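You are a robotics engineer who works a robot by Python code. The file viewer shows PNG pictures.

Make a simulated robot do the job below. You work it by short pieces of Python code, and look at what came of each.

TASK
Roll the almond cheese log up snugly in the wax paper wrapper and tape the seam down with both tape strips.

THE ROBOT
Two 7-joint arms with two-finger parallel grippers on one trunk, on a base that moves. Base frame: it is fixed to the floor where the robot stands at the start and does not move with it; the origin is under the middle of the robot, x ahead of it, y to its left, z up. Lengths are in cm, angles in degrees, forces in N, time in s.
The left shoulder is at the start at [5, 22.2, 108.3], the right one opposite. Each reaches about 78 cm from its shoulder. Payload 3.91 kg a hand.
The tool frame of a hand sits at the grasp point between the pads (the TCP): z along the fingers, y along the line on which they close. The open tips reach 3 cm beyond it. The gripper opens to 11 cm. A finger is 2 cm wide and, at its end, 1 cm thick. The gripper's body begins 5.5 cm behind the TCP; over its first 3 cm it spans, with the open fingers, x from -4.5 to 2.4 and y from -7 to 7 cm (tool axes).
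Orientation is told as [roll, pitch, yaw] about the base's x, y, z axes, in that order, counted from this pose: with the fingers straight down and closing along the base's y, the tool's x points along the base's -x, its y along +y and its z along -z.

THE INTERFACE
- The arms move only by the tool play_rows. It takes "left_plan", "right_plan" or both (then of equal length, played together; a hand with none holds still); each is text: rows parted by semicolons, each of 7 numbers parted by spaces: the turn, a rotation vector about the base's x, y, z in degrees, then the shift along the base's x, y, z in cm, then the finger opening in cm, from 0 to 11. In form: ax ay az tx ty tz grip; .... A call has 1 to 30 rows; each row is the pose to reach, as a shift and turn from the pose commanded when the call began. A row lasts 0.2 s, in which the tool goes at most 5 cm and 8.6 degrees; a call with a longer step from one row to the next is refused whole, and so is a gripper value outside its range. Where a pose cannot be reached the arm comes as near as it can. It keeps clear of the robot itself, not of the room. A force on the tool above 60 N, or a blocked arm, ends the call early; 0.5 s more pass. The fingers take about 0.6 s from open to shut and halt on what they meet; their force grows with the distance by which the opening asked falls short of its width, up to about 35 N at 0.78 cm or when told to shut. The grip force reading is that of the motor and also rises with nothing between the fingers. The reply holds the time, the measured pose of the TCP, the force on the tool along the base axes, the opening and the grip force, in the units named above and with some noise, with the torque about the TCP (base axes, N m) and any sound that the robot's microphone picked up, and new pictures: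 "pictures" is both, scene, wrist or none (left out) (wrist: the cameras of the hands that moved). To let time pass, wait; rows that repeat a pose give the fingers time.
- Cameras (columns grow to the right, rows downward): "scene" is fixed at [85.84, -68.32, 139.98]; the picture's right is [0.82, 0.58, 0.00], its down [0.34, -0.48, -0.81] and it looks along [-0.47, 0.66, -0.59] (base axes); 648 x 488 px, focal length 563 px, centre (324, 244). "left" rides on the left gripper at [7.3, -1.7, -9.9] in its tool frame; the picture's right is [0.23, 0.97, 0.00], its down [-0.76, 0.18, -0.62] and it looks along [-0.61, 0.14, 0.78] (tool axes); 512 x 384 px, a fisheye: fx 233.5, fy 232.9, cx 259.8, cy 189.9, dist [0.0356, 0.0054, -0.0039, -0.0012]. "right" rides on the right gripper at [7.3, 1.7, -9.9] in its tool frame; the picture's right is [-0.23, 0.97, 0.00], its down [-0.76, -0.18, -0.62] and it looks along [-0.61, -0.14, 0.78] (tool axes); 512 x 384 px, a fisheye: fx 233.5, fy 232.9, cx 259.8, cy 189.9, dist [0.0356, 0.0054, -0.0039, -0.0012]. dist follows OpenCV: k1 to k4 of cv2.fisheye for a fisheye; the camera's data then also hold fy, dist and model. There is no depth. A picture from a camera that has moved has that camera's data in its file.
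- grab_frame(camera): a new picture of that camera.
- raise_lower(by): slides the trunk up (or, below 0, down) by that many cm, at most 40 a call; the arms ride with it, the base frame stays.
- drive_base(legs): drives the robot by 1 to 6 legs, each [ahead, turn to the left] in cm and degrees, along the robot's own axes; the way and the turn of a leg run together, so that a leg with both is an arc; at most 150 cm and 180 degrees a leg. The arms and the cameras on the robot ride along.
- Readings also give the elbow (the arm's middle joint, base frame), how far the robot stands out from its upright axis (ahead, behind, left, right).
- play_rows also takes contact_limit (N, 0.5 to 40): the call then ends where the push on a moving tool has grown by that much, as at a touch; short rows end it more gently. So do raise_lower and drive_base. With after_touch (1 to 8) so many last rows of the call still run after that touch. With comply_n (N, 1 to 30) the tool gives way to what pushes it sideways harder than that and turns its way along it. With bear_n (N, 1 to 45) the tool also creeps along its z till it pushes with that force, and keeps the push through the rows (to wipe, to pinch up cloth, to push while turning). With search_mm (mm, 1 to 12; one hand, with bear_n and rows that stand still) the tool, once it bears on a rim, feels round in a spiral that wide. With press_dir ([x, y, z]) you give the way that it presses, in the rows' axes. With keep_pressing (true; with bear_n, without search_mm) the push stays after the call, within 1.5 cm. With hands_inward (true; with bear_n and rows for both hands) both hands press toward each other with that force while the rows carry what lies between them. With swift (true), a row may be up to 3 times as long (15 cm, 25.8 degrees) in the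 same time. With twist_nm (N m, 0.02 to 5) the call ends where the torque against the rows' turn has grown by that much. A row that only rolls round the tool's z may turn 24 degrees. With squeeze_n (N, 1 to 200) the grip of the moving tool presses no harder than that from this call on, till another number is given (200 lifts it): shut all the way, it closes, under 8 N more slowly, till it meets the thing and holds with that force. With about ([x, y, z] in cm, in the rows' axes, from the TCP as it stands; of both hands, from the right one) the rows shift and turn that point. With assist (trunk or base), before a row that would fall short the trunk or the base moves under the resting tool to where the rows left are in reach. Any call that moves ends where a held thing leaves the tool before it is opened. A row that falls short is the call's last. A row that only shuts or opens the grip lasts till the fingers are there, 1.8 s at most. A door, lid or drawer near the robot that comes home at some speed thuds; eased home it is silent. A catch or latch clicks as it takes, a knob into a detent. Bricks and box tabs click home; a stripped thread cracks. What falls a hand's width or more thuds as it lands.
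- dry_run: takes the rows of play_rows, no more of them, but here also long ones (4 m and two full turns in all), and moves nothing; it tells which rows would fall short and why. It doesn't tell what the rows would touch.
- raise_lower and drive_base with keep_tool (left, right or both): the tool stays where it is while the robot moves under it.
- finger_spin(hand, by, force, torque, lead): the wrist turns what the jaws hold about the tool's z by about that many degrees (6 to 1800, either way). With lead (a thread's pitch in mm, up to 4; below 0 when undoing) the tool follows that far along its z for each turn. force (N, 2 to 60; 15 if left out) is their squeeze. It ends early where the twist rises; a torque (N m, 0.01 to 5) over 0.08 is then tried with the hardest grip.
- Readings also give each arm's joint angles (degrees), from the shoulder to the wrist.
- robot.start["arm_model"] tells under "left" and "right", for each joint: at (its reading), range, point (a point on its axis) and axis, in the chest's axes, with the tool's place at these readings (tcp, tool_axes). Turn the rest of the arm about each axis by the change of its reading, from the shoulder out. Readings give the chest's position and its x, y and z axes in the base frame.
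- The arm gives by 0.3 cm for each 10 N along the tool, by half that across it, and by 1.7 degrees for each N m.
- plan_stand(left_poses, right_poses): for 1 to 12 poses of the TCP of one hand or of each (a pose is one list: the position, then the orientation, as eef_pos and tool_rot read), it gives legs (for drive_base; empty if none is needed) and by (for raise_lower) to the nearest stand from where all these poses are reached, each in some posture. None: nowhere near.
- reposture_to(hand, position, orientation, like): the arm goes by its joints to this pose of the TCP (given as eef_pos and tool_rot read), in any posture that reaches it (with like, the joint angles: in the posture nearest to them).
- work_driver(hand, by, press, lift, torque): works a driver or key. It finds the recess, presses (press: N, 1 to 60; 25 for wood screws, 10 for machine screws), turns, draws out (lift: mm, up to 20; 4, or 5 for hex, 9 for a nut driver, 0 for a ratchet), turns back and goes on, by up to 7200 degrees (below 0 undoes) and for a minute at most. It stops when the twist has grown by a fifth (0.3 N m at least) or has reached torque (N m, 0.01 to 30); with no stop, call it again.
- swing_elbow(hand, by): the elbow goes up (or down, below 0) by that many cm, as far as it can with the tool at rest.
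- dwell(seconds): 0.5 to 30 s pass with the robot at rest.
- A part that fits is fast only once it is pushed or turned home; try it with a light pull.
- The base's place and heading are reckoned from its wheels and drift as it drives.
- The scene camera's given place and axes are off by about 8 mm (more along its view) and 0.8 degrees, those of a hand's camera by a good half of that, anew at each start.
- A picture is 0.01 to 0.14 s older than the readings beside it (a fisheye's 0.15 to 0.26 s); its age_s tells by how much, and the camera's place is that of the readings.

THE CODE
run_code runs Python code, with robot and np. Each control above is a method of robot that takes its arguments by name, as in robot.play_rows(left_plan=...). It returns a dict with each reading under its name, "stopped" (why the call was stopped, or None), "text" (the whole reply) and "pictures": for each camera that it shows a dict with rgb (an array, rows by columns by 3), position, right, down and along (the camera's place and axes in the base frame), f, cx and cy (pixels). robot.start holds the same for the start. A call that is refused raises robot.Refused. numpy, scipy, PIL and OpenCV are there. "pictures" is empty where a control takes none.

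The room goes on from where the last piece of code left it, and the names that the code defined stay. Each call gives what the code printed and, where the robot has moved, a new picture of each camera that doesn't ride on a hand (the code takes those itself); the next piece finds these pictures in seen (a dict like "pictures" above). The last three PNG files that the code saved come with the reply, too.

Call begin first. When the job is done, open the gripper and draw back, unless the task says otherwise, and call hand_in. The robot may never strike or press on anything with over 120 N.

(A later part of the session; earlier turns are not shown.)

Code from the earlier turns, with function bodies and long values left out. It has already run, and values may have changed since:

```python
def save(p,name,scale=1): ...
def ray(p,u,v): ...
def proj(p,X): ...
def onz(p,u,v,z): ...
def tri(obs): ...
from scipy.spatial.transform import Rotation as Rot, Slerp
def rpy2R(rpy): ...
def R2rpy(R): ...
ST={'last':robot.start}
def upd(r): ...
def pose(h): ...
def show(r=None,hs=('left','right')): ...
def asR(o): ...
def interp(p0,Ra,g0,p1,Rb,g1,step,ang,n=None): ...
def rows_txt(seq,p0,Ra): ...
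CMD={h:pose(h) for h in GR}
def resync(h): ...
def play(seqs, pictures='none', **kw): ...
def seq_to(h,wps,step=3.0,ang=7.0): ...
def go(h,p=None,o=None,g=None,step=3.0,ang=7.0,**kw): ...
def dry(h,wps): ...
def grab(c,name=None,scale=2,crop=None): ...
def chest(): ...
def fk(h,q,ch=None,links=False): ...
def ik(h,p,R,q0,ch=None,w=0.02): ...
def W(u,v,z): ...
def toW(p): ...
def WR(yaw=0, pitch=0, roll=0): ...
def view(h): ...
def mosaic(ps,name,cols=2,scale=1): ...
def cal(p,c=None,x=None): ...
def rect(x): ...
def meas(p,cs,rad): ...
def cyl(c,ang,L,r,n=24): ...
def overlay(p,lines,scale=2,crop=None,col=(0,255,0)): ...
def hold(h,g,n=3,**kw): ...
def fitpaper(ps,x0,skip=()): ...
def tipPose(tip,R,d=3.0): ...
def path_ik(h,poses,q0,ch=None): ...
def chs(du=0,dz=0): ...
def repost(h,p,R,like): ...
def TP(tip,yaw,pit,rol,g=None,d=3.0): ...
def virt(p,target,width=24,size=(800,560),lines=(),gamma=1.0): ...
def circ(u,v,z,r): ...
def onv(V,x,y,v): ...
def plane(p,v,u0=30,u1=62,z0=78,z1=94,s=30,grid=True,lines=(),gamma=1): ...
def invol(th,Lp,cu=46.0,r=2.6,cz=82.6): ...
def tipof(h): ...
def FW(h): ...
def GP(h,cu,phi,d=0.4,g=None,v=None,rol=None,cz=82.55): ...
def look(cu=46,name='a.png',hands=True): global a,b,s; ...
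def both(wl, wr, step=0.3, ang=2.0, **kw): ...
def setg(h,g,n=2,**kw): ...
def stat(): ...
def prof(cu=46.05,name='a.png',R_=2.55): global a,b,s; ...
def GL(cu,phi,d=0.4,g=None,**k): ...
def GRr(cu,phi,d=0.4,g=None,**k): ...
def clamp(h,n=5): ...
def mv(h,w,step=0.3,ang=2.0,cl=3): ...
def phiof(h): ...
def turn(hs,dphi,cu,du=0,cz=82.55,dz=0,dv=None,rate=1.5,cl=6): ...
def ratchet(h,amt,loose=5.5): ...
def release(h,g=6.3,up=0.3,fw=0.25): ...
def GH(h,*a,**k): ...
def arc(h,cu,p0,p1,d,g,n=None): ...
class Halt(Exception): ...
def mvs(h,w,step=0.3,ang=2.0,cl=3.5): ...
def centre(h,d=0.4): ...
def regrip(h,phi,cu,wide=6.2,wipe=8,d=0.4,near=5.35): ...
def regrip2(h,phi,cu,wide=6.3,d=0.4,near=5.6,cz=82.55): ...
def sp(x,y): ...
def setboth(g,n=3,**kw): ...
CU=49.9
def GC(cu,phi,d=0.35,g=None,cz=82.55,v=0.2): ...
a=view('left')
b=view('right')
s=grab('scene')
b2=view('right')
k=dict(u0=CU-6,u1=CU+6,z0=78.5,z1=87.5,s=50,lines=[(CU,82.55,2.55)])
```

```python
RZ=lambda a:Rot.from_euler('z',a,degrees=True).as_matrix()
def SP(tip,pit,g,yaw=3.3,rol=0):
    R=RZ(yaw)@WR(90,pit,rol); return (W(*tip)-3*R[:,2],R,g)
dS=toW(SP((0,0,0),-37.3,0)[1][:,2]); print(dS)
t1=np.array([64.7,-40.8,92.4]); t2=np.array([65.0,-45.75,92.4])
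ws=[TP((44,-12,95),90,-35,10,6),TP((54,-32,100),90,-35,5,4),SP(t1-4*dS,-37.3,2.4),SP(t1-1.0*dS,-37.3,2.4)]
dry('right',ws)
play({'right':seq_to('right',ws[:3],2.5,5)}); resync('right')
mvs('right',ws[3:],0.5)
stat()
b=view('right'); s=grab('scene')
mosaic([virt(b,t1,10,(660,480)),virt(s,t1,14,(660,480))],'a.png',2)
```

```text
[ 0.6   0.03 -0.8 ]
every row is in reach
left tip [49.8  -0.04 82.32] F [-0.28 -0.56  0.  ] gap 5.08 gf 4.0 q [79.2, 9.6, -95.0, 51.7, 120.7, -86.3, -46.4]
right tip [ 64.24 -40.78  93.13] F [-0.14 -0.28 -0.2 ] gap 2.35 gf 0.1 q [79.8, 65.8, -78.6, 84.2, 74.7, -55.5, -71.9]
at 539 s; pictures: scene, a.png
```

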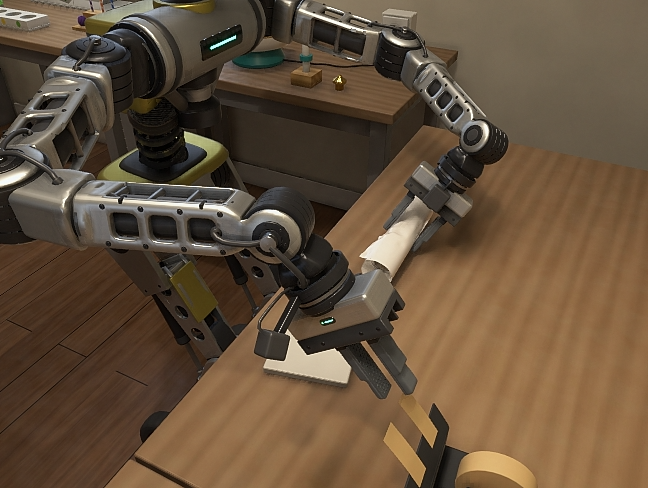

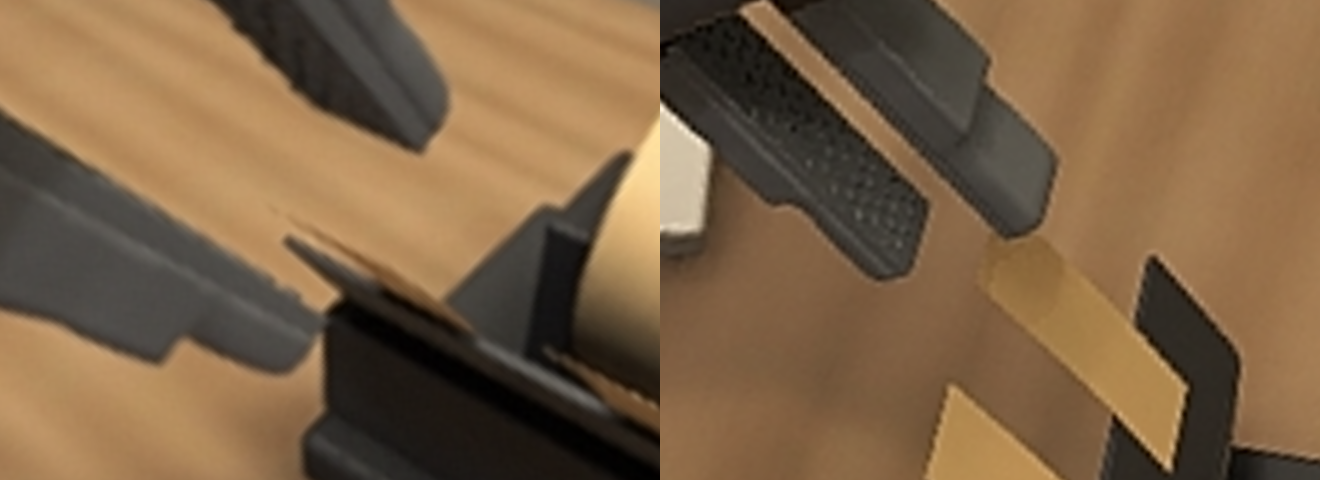

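```python
def strip(t,d=None,L=7.2,w=2.45,yaw=3.3):
    d=dS if d is None else d; e=np.array([-np.sin(np.radians(yaw)),np.cos(np.radians(yaw)),0])*w/2
    return np.array([W(*x) for x in (t+e,t+e+L*d,t-e+L*d,t-e,t+e)])
resync('right')
mvs('right',[SP(t1+1.5*dS,-37.3,2.0)],0.3)
b=view('right'); s=grab('scene'); i1=virt(b,t1,10,(660,480),lines=[strip(t1)]); i2=virt(s,t1,14,(660,480),lines=[strip(t1)])
setg('right',0.6); hold('right',0,4,squeeze_n=12)
stat()
b=view('right'); s=grab('scene')
mosaic([i1,i2,virt(b,t1,10,(660,480)),virt(s,t1,14,(660,480))],'a.png',2)
```

```text
left tip [49.8  -0.04 82.32] F [ 0.49 -0.07 -0.9 ] gap 5.08 gf 4.2 q [79.2, 9.6, -95.0, 51.7, 120.7, -86.3, -46.4]
right tip [ 65.72 -40.68  91.3 ] F [-0.31  0.65  0.6 ] gap 0.14 gf 10.9 q [78.2, 62.6, -78.9, 79.6, 74.4, -53.7, -73.3]
at 545 s; pictures: scene, a.png
```

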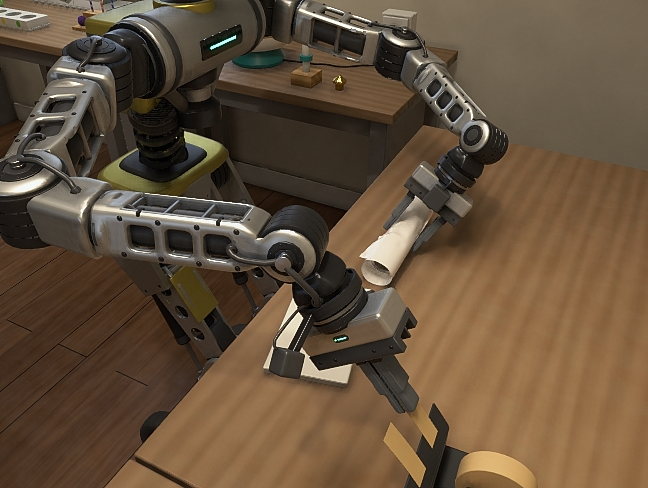

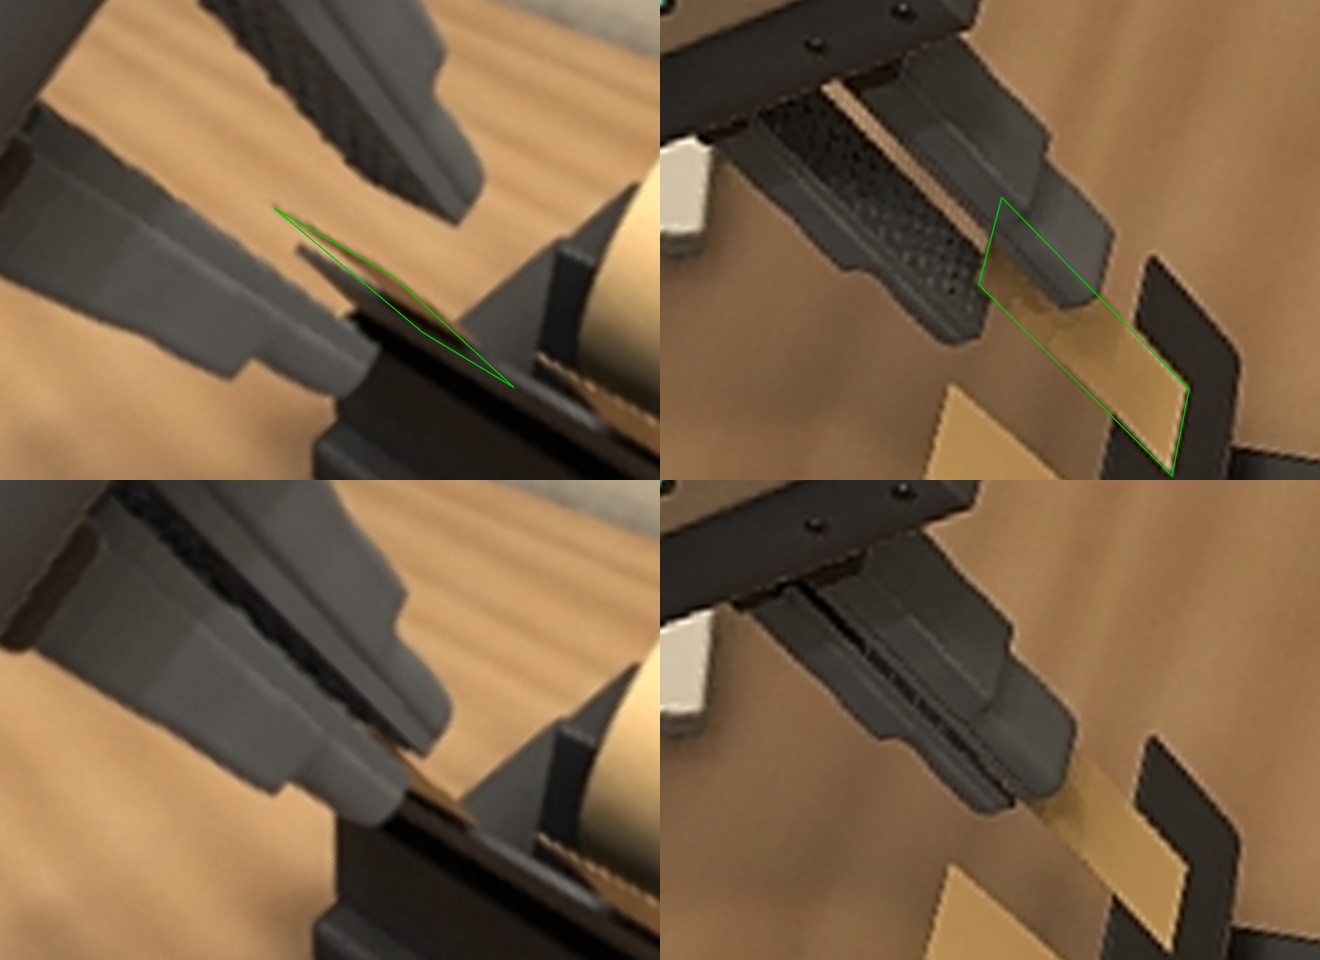

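```python
def peel(t,alpha=32,stage=(0,1)):
    E=t+4.9*dS; ax=toW(RZ(3.3)@W(0,1,0)); out=[]
    def e(a): return -Rot.from_rotvec(ax*np.radians(a)).apply(dS)
    for a in np.linspace(0,alpha,9)[1:]: out.append(SP(E+3.38*e(a),-37.3+a,0))
    out2=[SP(E+x*dS+(3.38+x)*e(alpha),-37.3+alpha,0) for x in (1.2,2.4)]
    return out,out2,e(alpha)
p1,p2,e1=peel(t1)
dry('right',p1+p2)
r=mv('right',p1,0.2,2.0,cl=5); stat()
b=view('right'); s=grab('scene'); i=[virt(b,t1+[3,0,-2],12,(660,480)),virt(s,t1+[3,0,-2],14,(660,480))]
if not r['stopped']:
    r=mv('right',p2,0.1,2.0,cl=5); stat()
b=view('right'); s=grab('scene')
mosaic(i+[virt(b,t1+[3,0,-2],12,(660,480)),virt(s,t1+[3,0,-2],14,(660,480))],'a.png',2)
```

```text
right hand would fall short: row 9, 10 (row 9: the arm is stretched; short by 0.8 cm and 2.0 degrees; no clear posture reaches the last pose from here; it does with the base 10.0 cm ahead and 0.0 to the left; it does with the tool turned by [6.0, -29.0, 0.0] degrees about the base axes; with assist the robot looks for a place from which the rows are in reach)
left tip [49.8  -0.01 82.33] F [0.21 0.07 0.  ] gap 5.07 gf 3.3 q [79.2, 9.6, -95.0, 51.8, 120.6, -86.3, -46.3]
right tip [ 67.13 -40.63  91.9 ] F [ 0.34 -0.45 -0.4 ] gap 0.14 gf 11.1 q [91.4, 20.5, -80.9, 4.1, 82.7, -85.9, -109.9]
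!! off right [-1.44 -0.24 -0.38]
left tip [49.81 -0.01 82.34] F [ 0.98 -0.24  0.1 ] gap 5.07 gf 4.2 q [79.1, 9.6, -95.1, 51.6, 120.6, -86.2, -46.5]
right tip [ 67.12 -40.57  91.86] F [ 0.71 -0.71 -1.1 ] gap 0.14 gf 11.1 q [90.9, 23.1, -80.9, 9.6, 82.6, -86.1, -107.0]
at 555 s; pictures: scene, a.png
```

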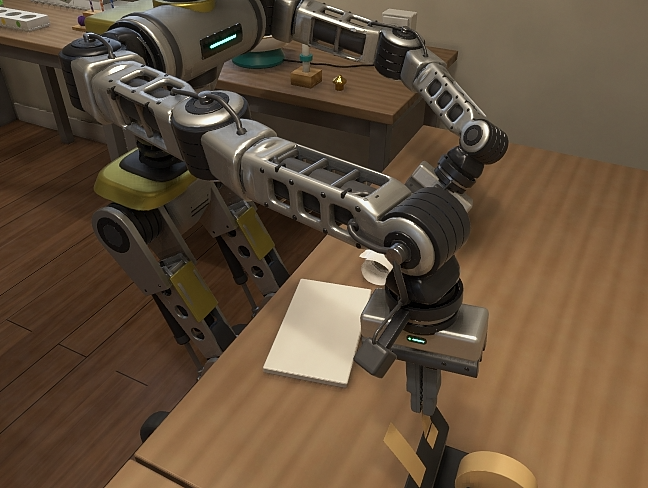

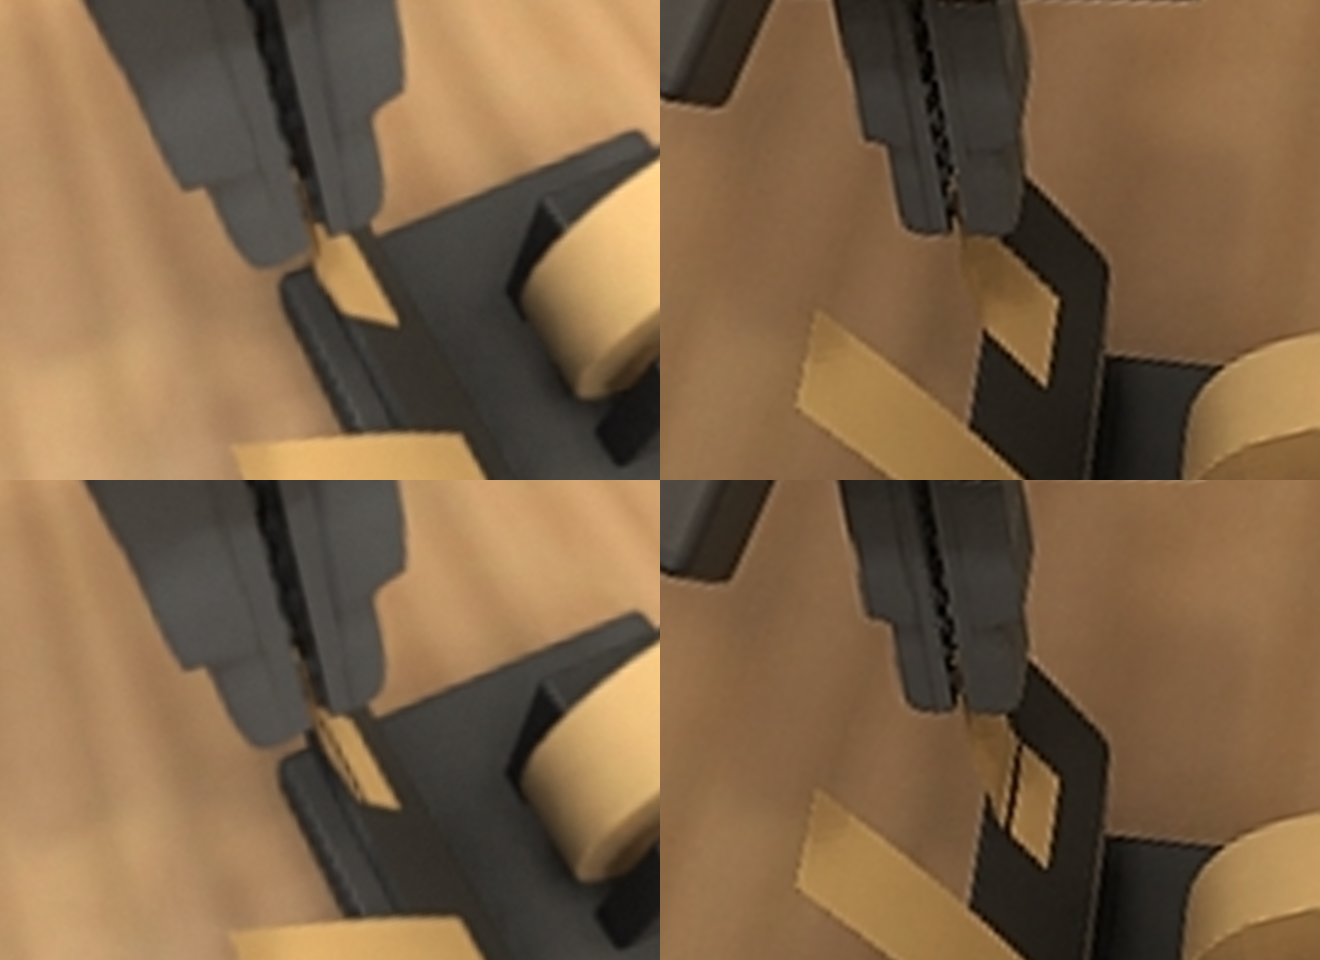

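```python
print(ST['last']['text'])
s=grab('scene'); i0=virt(s,t1+[3,0,-3],7,(660,480))
resync('right'); tp=tipof('right'); print(phiof('right'))
r=mv('right',[SP(tp+[0,0,0.1],-15,0)],0.1,1.5,cl=5); stat(); print(phiof('right'))
b=view('right'); s=grab('scene')
mosaic([i0,virt(s,t1+[3,0,-3],7,(660,480)),virt(b,t1+[3,0,-3],8,(660,480))],'a.png',2)
```

```text
clock: 555.0
left_eef_pos: [50.52, 8.4, 84.78]
left_tool_rot: [-31.4, -17.3, -71.2]
left_wrist_force: [-0.4, 0.8, 0.4]
left_mean force: [-0.16, -0.15, -0.08]
left_ft_torque: [0.03, -0.04, 0.02]
left_finger_gap: 5.07
left_grip_force: 4.4
left_joint angles: [79.1, 9.6, -95.1, 51.6, 120.6, -86.2, -46.5]
left_elbow: [33.91, 30.71, 106.13]
right_eef_pos: [71.94, -30.52, 94.84]
right_tool_rot: [-6.5, 0.2, 101.8]
right_wrist_force: [-0.3, 0.2, -1.6]
right_mean force: [0.44, -0.65, -0.66]
right_ft_torque: [-0.02, -0.02, -0.01]
right_finger_gap: 0.14
right_grip_force: 10.9
right_joint angles: [90.9, 23.1, -80.9, 9.6, 82.6, -86.1, -107.0]
right_elbow: [41.48, -26.25, 113.04]
trunk travel left (down, up): [-36.4, 11.9]
robot x, y, heading: [3.72, 0.56, 8.4]
stands out: [67.9, 29.3, 31.8, 50.9]
chest position: [3.91, 0.52, 112.28]
chest axes: [[0.9893, 0.146, -0.0003], [-0.146, 0.9893, 0.0001], [0.0003, -0.0001, 1.0]]
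-6.500072423474761
left tip [49.82 -0.04 82.33] F [0.37 0.45 0.8 ] gap 5.07 gf 3.8 q [78.8, 9.4, -95.1, 51.3, 120.5, -86.1, -46.7]
right tip [ 67.24 -40.49  92.04] F [ 1.66 -1.76 -5.3 ] gap 0.14 gf 11.0 q [85.5, 40.9, -76.2, 44.4, 79.9, -80.1, -90.4]
-14.874134417925749
at 558 s; pictures: scene, a.png
```

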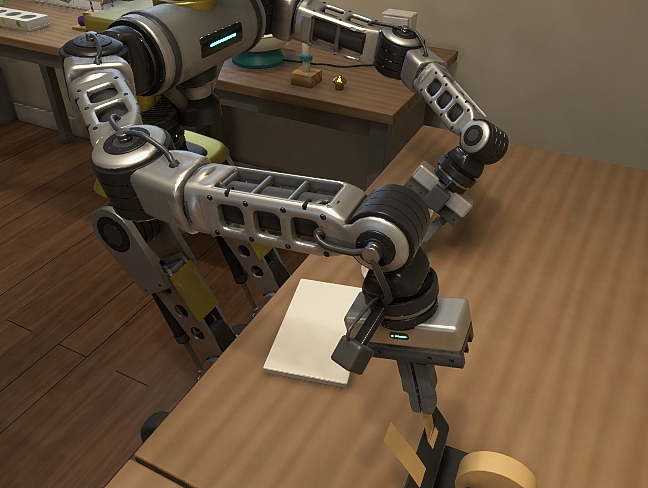

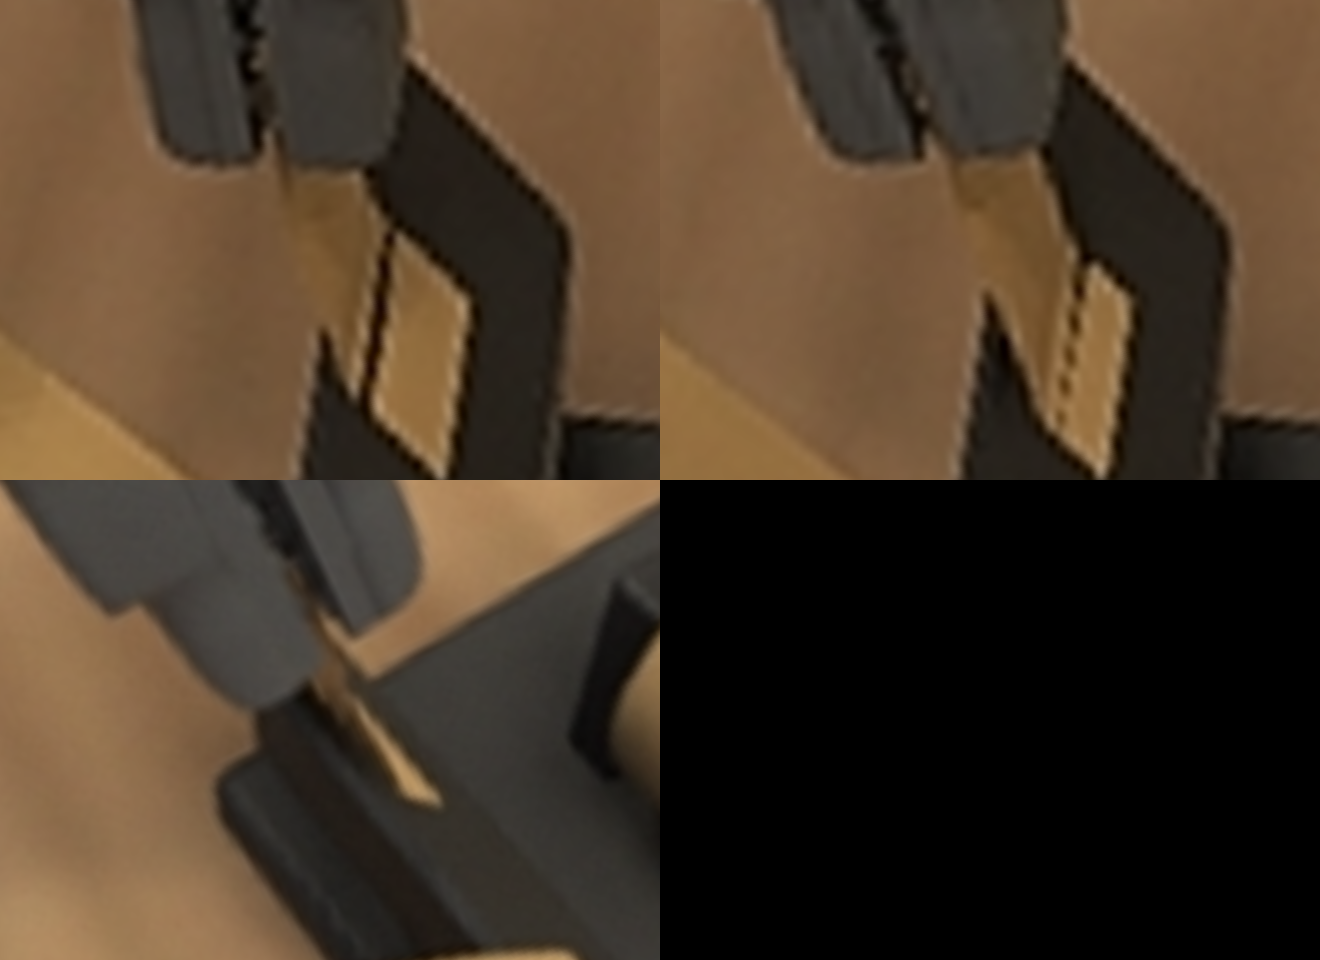

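```python
p,R=CMD['right']
ws=[(p+W(0.6,0.0,-0.05),R,0),(p+W(1.3,0.0,0.1),R,0)]
dry('right',ws)
for w in ws:
    r=mv('right',[w],0.1,1.5,cl=None); stat()
b=view('right'); s=grab('scene')
mosaic([virt(s,t1+[3,0,-3],10,(660,480)),virt(b,t1+[3,0,-3],10,(660,480))],'a.png',2)
```

```text
every row is in reach
left tip [49.82 -0.03 82.32] F [ 0.47 -0.27  0.4 ] gap 5.07 gf 4.4 q [78.8, 9.4, -95.1, 51.3, 120.5, -86.1, -46.7]
right tip [ 67.85 -40.53  92.05] F [ 1.06 -0.36 -2.1 ] gap 0.14 gf 11.0 q [85.9, 39.0, -76.1, 40.8, 79.9, -80.0, -92.1]
left tip [49.81 -0.03 82.32] F [-0.91  0.03 -0.2 ] gap 5.07 gf 3.6 q [78.8, 9.4, -95.1, 51.3, 120.5, -86.1, -46.7]
right tip [ 68.49 -40.61  92.14] F [ 1.08  0.45 -2.4 ] gap 0.14 gf 10.7 q [86.5, 36.5, -75.9, 36.0, 79.8, -79.9, -94.4]
at 564 s; pictures: scene, a.png
```

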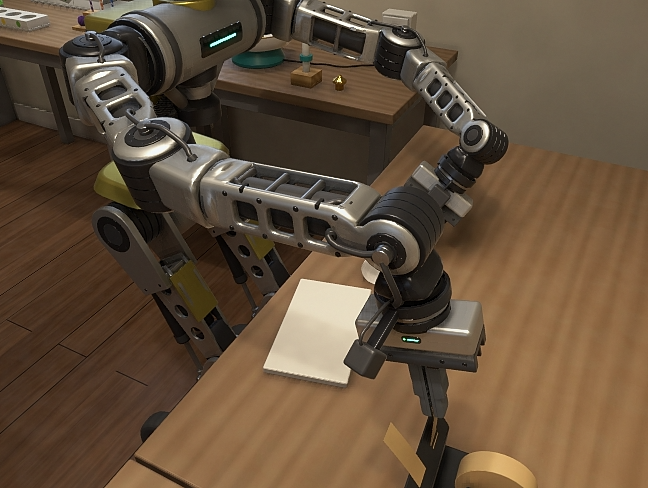

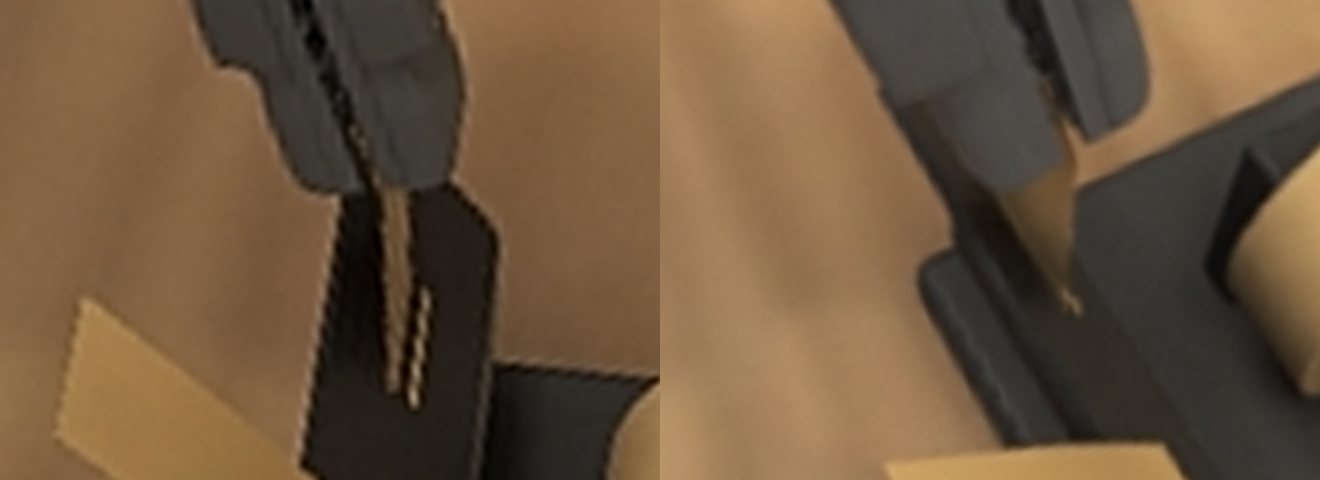

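```python
p,R=CMD['right']
r=mv('right',[(p+W(0.4,0,0.7),R,0),(p+W(0.2,0,2.5),R,0)],0.1,1.5,cl=6); stat()
resync('right')
play({'right':seq_to('right',[TP((63,-34,97),90,-30,0,0),TP((55,-24,94),90,-55,0,0)],1.2,3)})
stat()
b=view('right'); s=grab('scene'); tp=tipof('right')
k=dict(u0=52,u1=64,z0=87,z1=96,s=50)
mosaic([virt(s,tp+[2,0,-1.5],12,(600,450)),virt(b,tp+[2,0,-1.5],10,(600,450)),plane(s,tp[1]-1.22,**k),plane(b,tp[1]-1.22,**k)],'a.png',2)
```

```text
left tip [49.8  -0.02 82.33] F [0.13 0.18 1.  ] gap 5.07 gf 3.5 q [78.8, 9.4, -95.1, 51.3, 120.5, -86.1, -46.7]
right tip [ 68.64 -40.62  94.71] F [ 0.37 -0.26  0.6 ] gap 0.14 gf 10.5 q [89.3, 35.0, -75.4, 33.3, 79.3, -82.4, -95.6]
left tip [49.8   0.   82.35] F [ 0.62 -0.6  -0.4 ] gap 5.07 gf 3.1 q [78.4, 9.3, -95.2, 50.9, 120.3, -86.0, -47.1]
right tip [ 54.94 -23.87  94.04] F [ 0.3   0.66 -0.7 ] gap 0.14 gf 10.4 q [70.1, 66.2, -81.4, 129.2, 25.2, -66.4, -14.3]
at 577 s; pictures: scene, a.png
```

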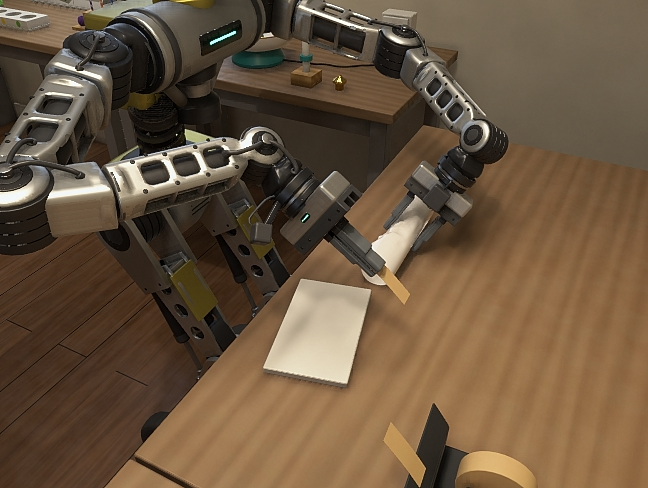

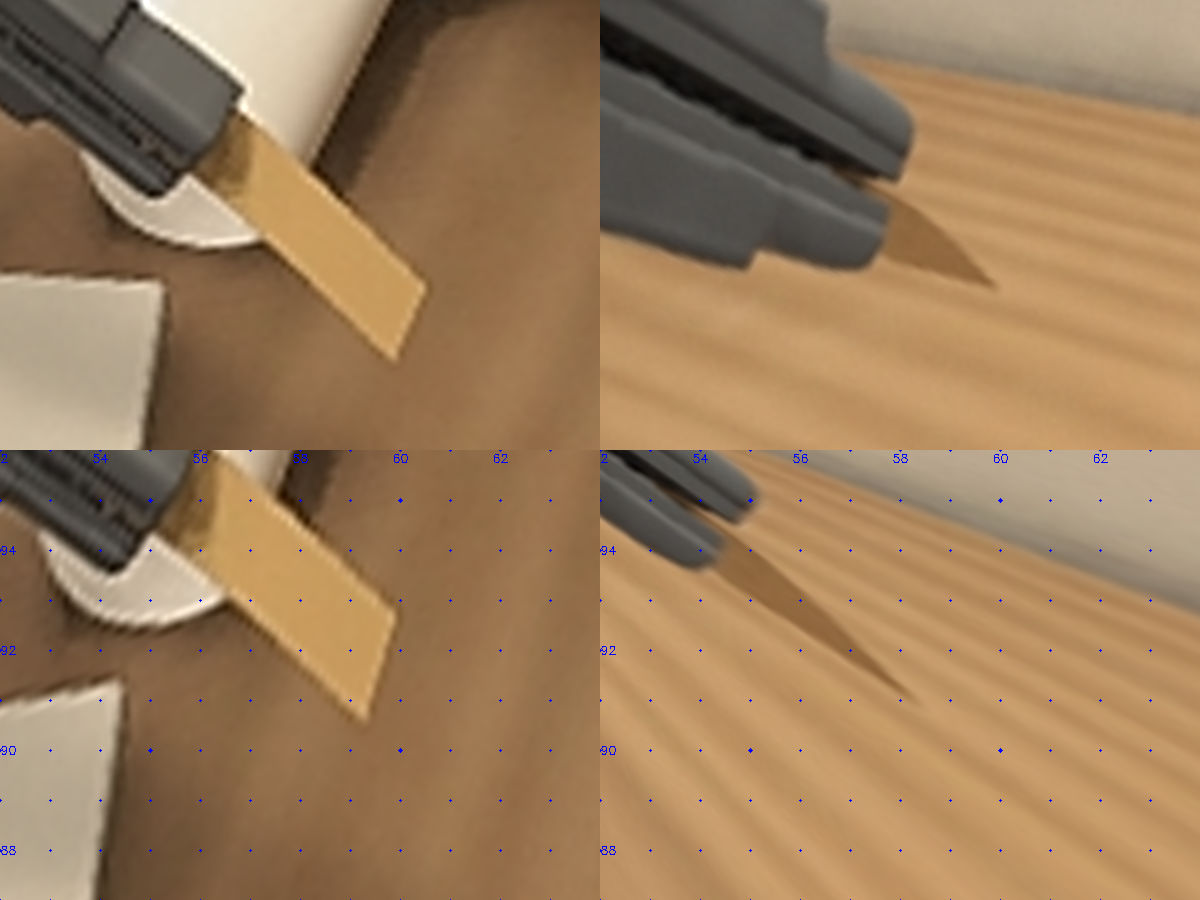

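```python
CU=49.95
VS=-4.2
ws=[TP((47,-10,92),90,-58,0,0),TP((46.3,VS,89.3),90,-60,0,0)]
dry('right',ws+[TP((45.45,VS,85.2),90,-62,0,0),TP((45.7,VS,83.8),90,-62,0,0)])
play({'right':seq_to('right',ws[:1],1.5,3)}); resync('right')
mvs('right',ws[1:],0.6); stat()
def tlook(v,name='a.png'):
    global a,b,s
    b=view('right'); a=view('left'); s=grab('scene')
    k=dict(u0=CU-7,u1=CU+5,z0=80,z1=89,s=50,lines=[(CU,82.55,2.62)])
    mosaic([virt(s,(CU-1,v,85),14,(600,450)),virt(b,(CU-1,v,84.5),12,(600,450),gamma=1.6),plane(s,v-1.22,**k),virt(a,(CU-1,v,84.5),14,(600,450))],name,2)
tlook(VS)
```

```text
every row is in reach
left tip [49.8  -0.01 82.35] F [0.06 0.4  1.7 ] gap 5.07 gf 3.5 q [78.6, 9.3, -95.1, 51.0, 120.4, -86.0, -46.9]
right tip [46.22 -4.17 89.22] F [0.79 0.59 0.5 ] gap 0.14 gf 10.7 q [59.7, 24.0, -93.4, 129.9, -1.8, -105.8, 3.0]
at 585 s; pictures: scene, a.png
```

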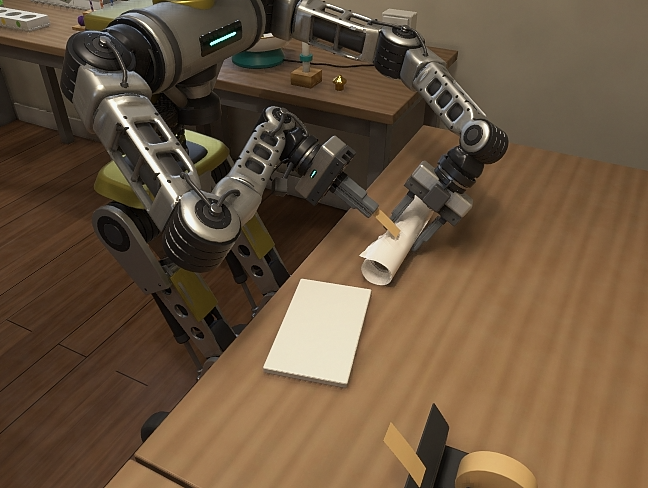

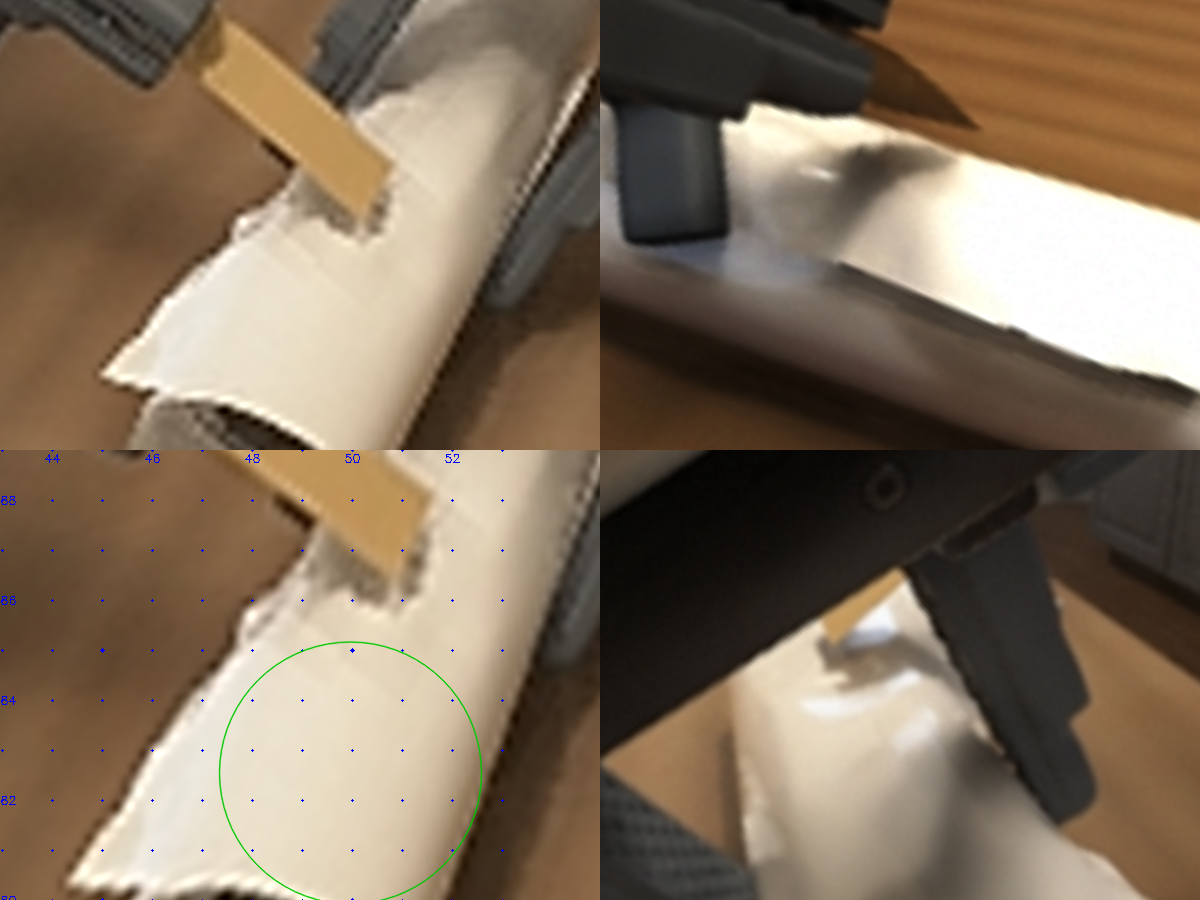

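```python
mvs('right',[TP((46.3,VS,87.7),90,-60,0,0),TP((45.85,VS,86.6),90,-61,0,0),TP((45.55,VS,85.4),90,-62,0,0)],0.15)
stat(); tlook(VS)
```

```text
left tip [49.8  -0.01 82.36] F [ 0.04 -0.41 -0.2 ] gap 5.07 gf 3.3 q [78.5, 9.3, -95.2, 50.9, 120.3, -86.0, -47.0]
right tip [45.57 -4.21 85.41] F [-0.25  0.34 -0.5 ] gap 0.14 gf 10.8 q [56.1, 23.9, -100.2, 126.0, -10.5, -103.3, 7.2]
at 593 s; pictures: scene, a.png
```

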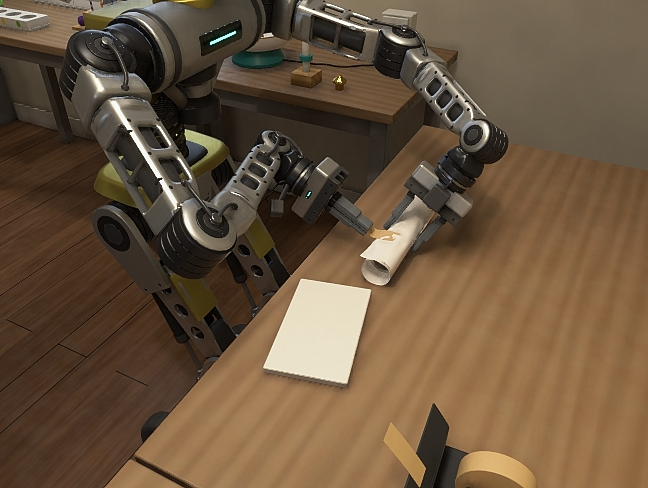

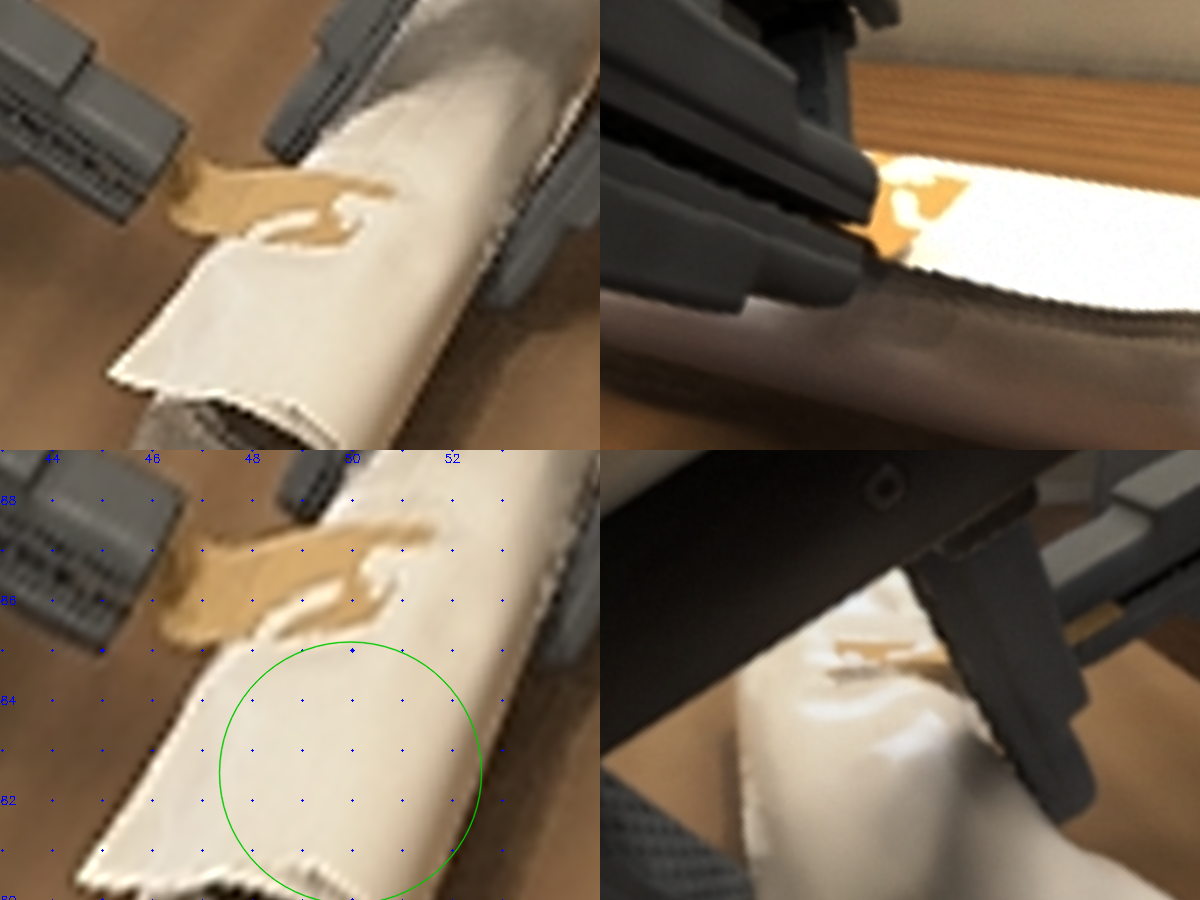

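```python
mvs('right',[TP((45.4,VS,84.7),90,-62,0,0)],0.15)
p,R=CMD['right']
play({'right':[(p,R,g) for g in (0.5,0.9,1.3,1.6)]})
b=view('right'); s=grab('scene'); i=[virt(s,(CU-3,VS,85),12,(600,450)),virt(b,(CU-3,VS,84.5),10,(600,450),gamma=1.6)]
mvs('right',[TP((44.3,VS,84.8),90,-62,0,1.8),TP((42.6,VS,85.2),90,-60,0,1.8)],0.2)
stat(); tlook(VS); mosaic(i,'b.png',2)
```

```text
left tip [49.8  -0.01 82.36] F [-0.37 -0.45  1.1 ] gap 5.07 gf 3.5 q [78.5, 9.3, -95.2, 50.9, 120.3, -86.0, -47.0]
right tip [42.69 -4.03 85.22] F [-0.07  0.21  0.8 ] gap 1.7 gf 0.0 q [53.7, 22.9, -100.9, 129.6, -11.1, -107.9, 6.7]
at 601 s; pictures: scene, a.png, b.png
```

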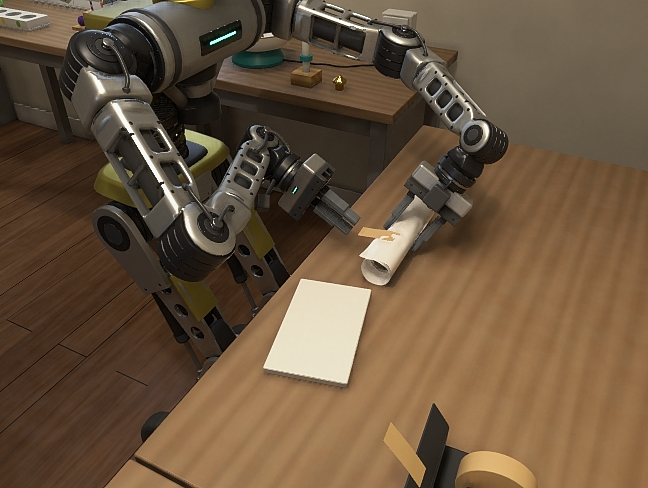

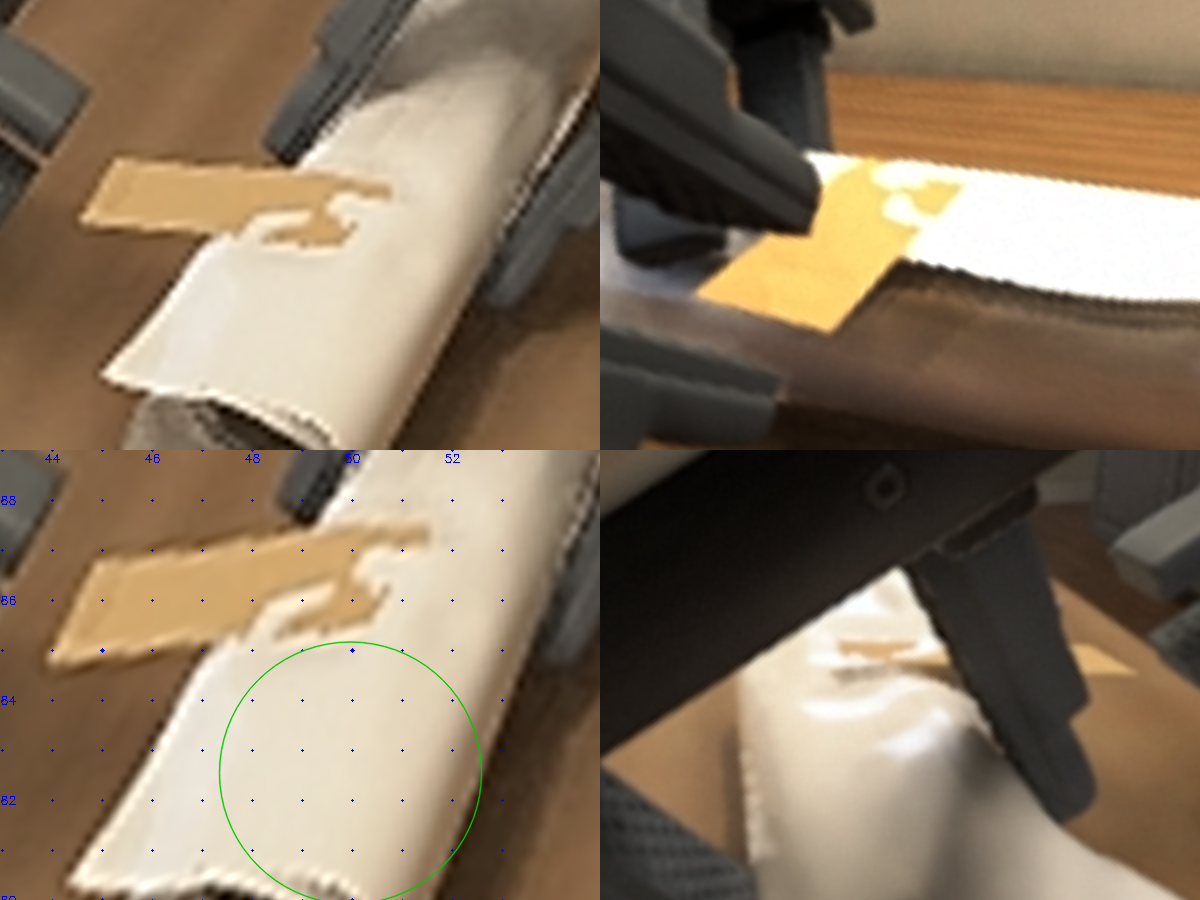

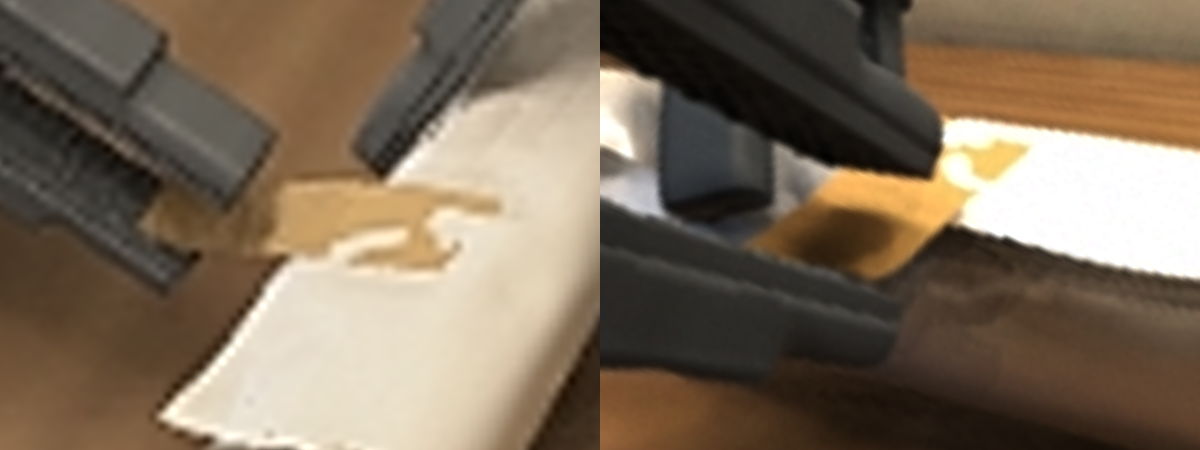

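```python
def onroll(th,v,off,rol=22,g=0.0,r=2.6,pit=None):
    t=np.radians(th); R=WR(90,(th-180) if pit is None else pit,rol)
    tip=np.array([CU-(r+off)*np.sin(t),v,82.55-(r+off)*np.cos(t)])
    return (W(*tip)-3*R[:,2],R,g)
def dab(th,v,n=4.0,rol=10,pit=None,g=0.0,far=1.4):
    mvs('right',[onroll(th,v,far,rol,g,pit=pit)],0.5,3); resync('right')
    r=mv('right',[onroll(th,v,-0.5,rol,g,pit=pit)],0.1,cl=2.5)
    t=np.radians(th); p,R=CMD['right']; go('right',p+W(np.sin(t),0,np.cos(t))*0.03*n)
    r=upd(robot.dwell(seconds=1.0)); tp=tipof('right')
    print('dab',th,'r=%.2f'%np.hypot(tp[0]-CU,tp[2]-82.55),toW(r['right_mean force']),'left',toW(r['left_mean force']))
    mv('right',[onroll(th,v,far,rol,g,pit=pit)],0.3,cl=None)
ws=[TP((42,VS-1,88.5),90,-50,5,1.0),TP((46,VS-.5,89.5),90,-25,12,0.0),onroll(185,VS,2.0,14,pit=-5)]
dry('right',ws+[onroll(185,VS,0,14,pit=-5)])
hold('right',1.7,1,squeeze_n=6)
mvs('right',ws,1.0,4)
dab(186,VS,rol=14,pit=-3); dab(160,VS,rol=14)
stat(); tlook(VS)
```

```text
every row is in reach
STOPPED: stopped in row 15 (right hand): the force on the tool changed by as much as was asked; the commanded pose now lies on the row's line, as far along as the tool got
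dab 186 r=2.69 [-0.01  0.06  2.55] left [ 0.4  -0.1   0.02]
STOPPED: stopped in row 17 (right hand): the force on the tool changed by as much as was asked; the commanded pose now lies on the row's line, as far along as the tool got
dab 160 r=2.87 [-1.34  0.55  2.74] left [ 0.49 -0.07 -0.01]
left tip [49.74 -0.03 82.22] F [-0.71  0.   -0.8 ] gap 5.07 gf 4.0 q [78.3, 9.2, -95.2, 50.7, 120.3, -85.9, -47.2]
right tip [48.85 -4.14 86.23] F [-0.04  1.12 -0.3 ] gap 0.0 gf 17.0 q [59.4, 31.8, -68.4, 113.7, 53.0, -84.1, -19.1]
at 625 s; pictures: scene, a.png
```

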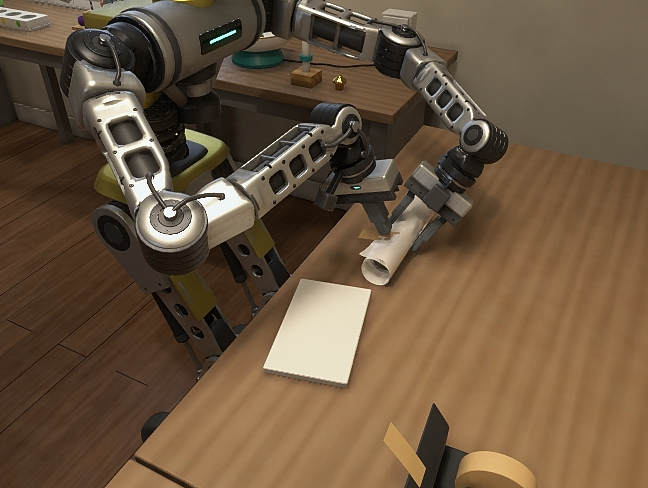

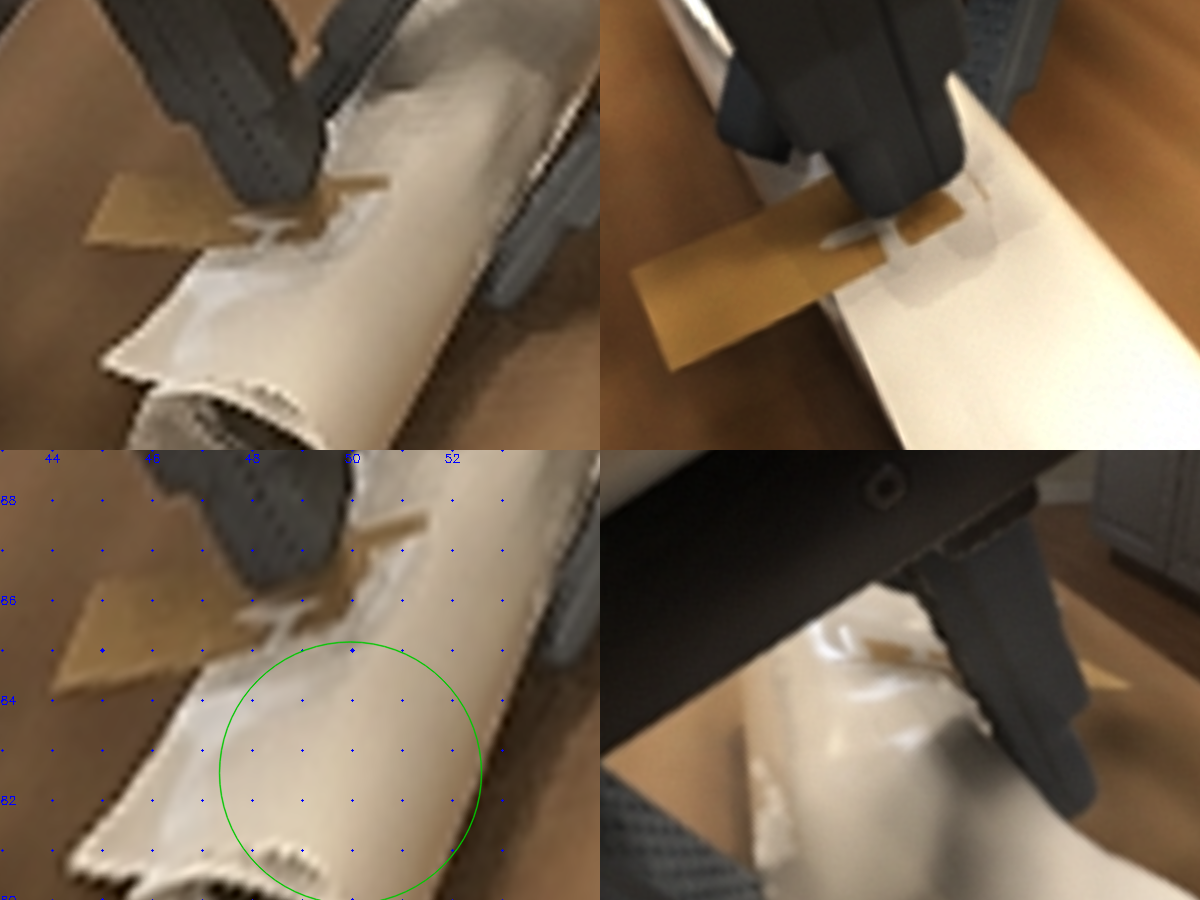

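```python
def GT(phi,d=0.35,g=None,cz=82.55,v=None,rol=25): return GP('right',CU,phi,d,g,v=VS if v is None else v,rol=rol,cz=cz)
ws=[onroll(170,VS-1,2.5,20),GT(10,-5.5,5.0),GT(25,-4.8,5.8,cz=82.65)]
dry('right',ws+[GT(25,0.3,5.7,cz=82.65),GT(-27,0.3,5.3)])
mvs('right',ws,0.6,3); resync('right')
setg('right',5.6)
mvs('right',[GT(25,-1.0,5.6,cz=82.65)],0.2)
stat(); tlook(VS)
```

```text
every row is in reach
left tip [49.74 -0.02 82.22] F [0.54 0.22 0.8 ] gap 5.07 gf 4.0 q [78.3, 9.2, -95.2, 50.7, 120.3, -85.9, -47.2]
right tip [50.36 -4.6  83.62] F [-0.49  0.07  0.6 ] gap 5.55 gf 0.4 q [61.7, 18.5, -59.9, 64.3, 92.0, -96.9, -43.4]
at 637 s; pictures: scene, a.png
```

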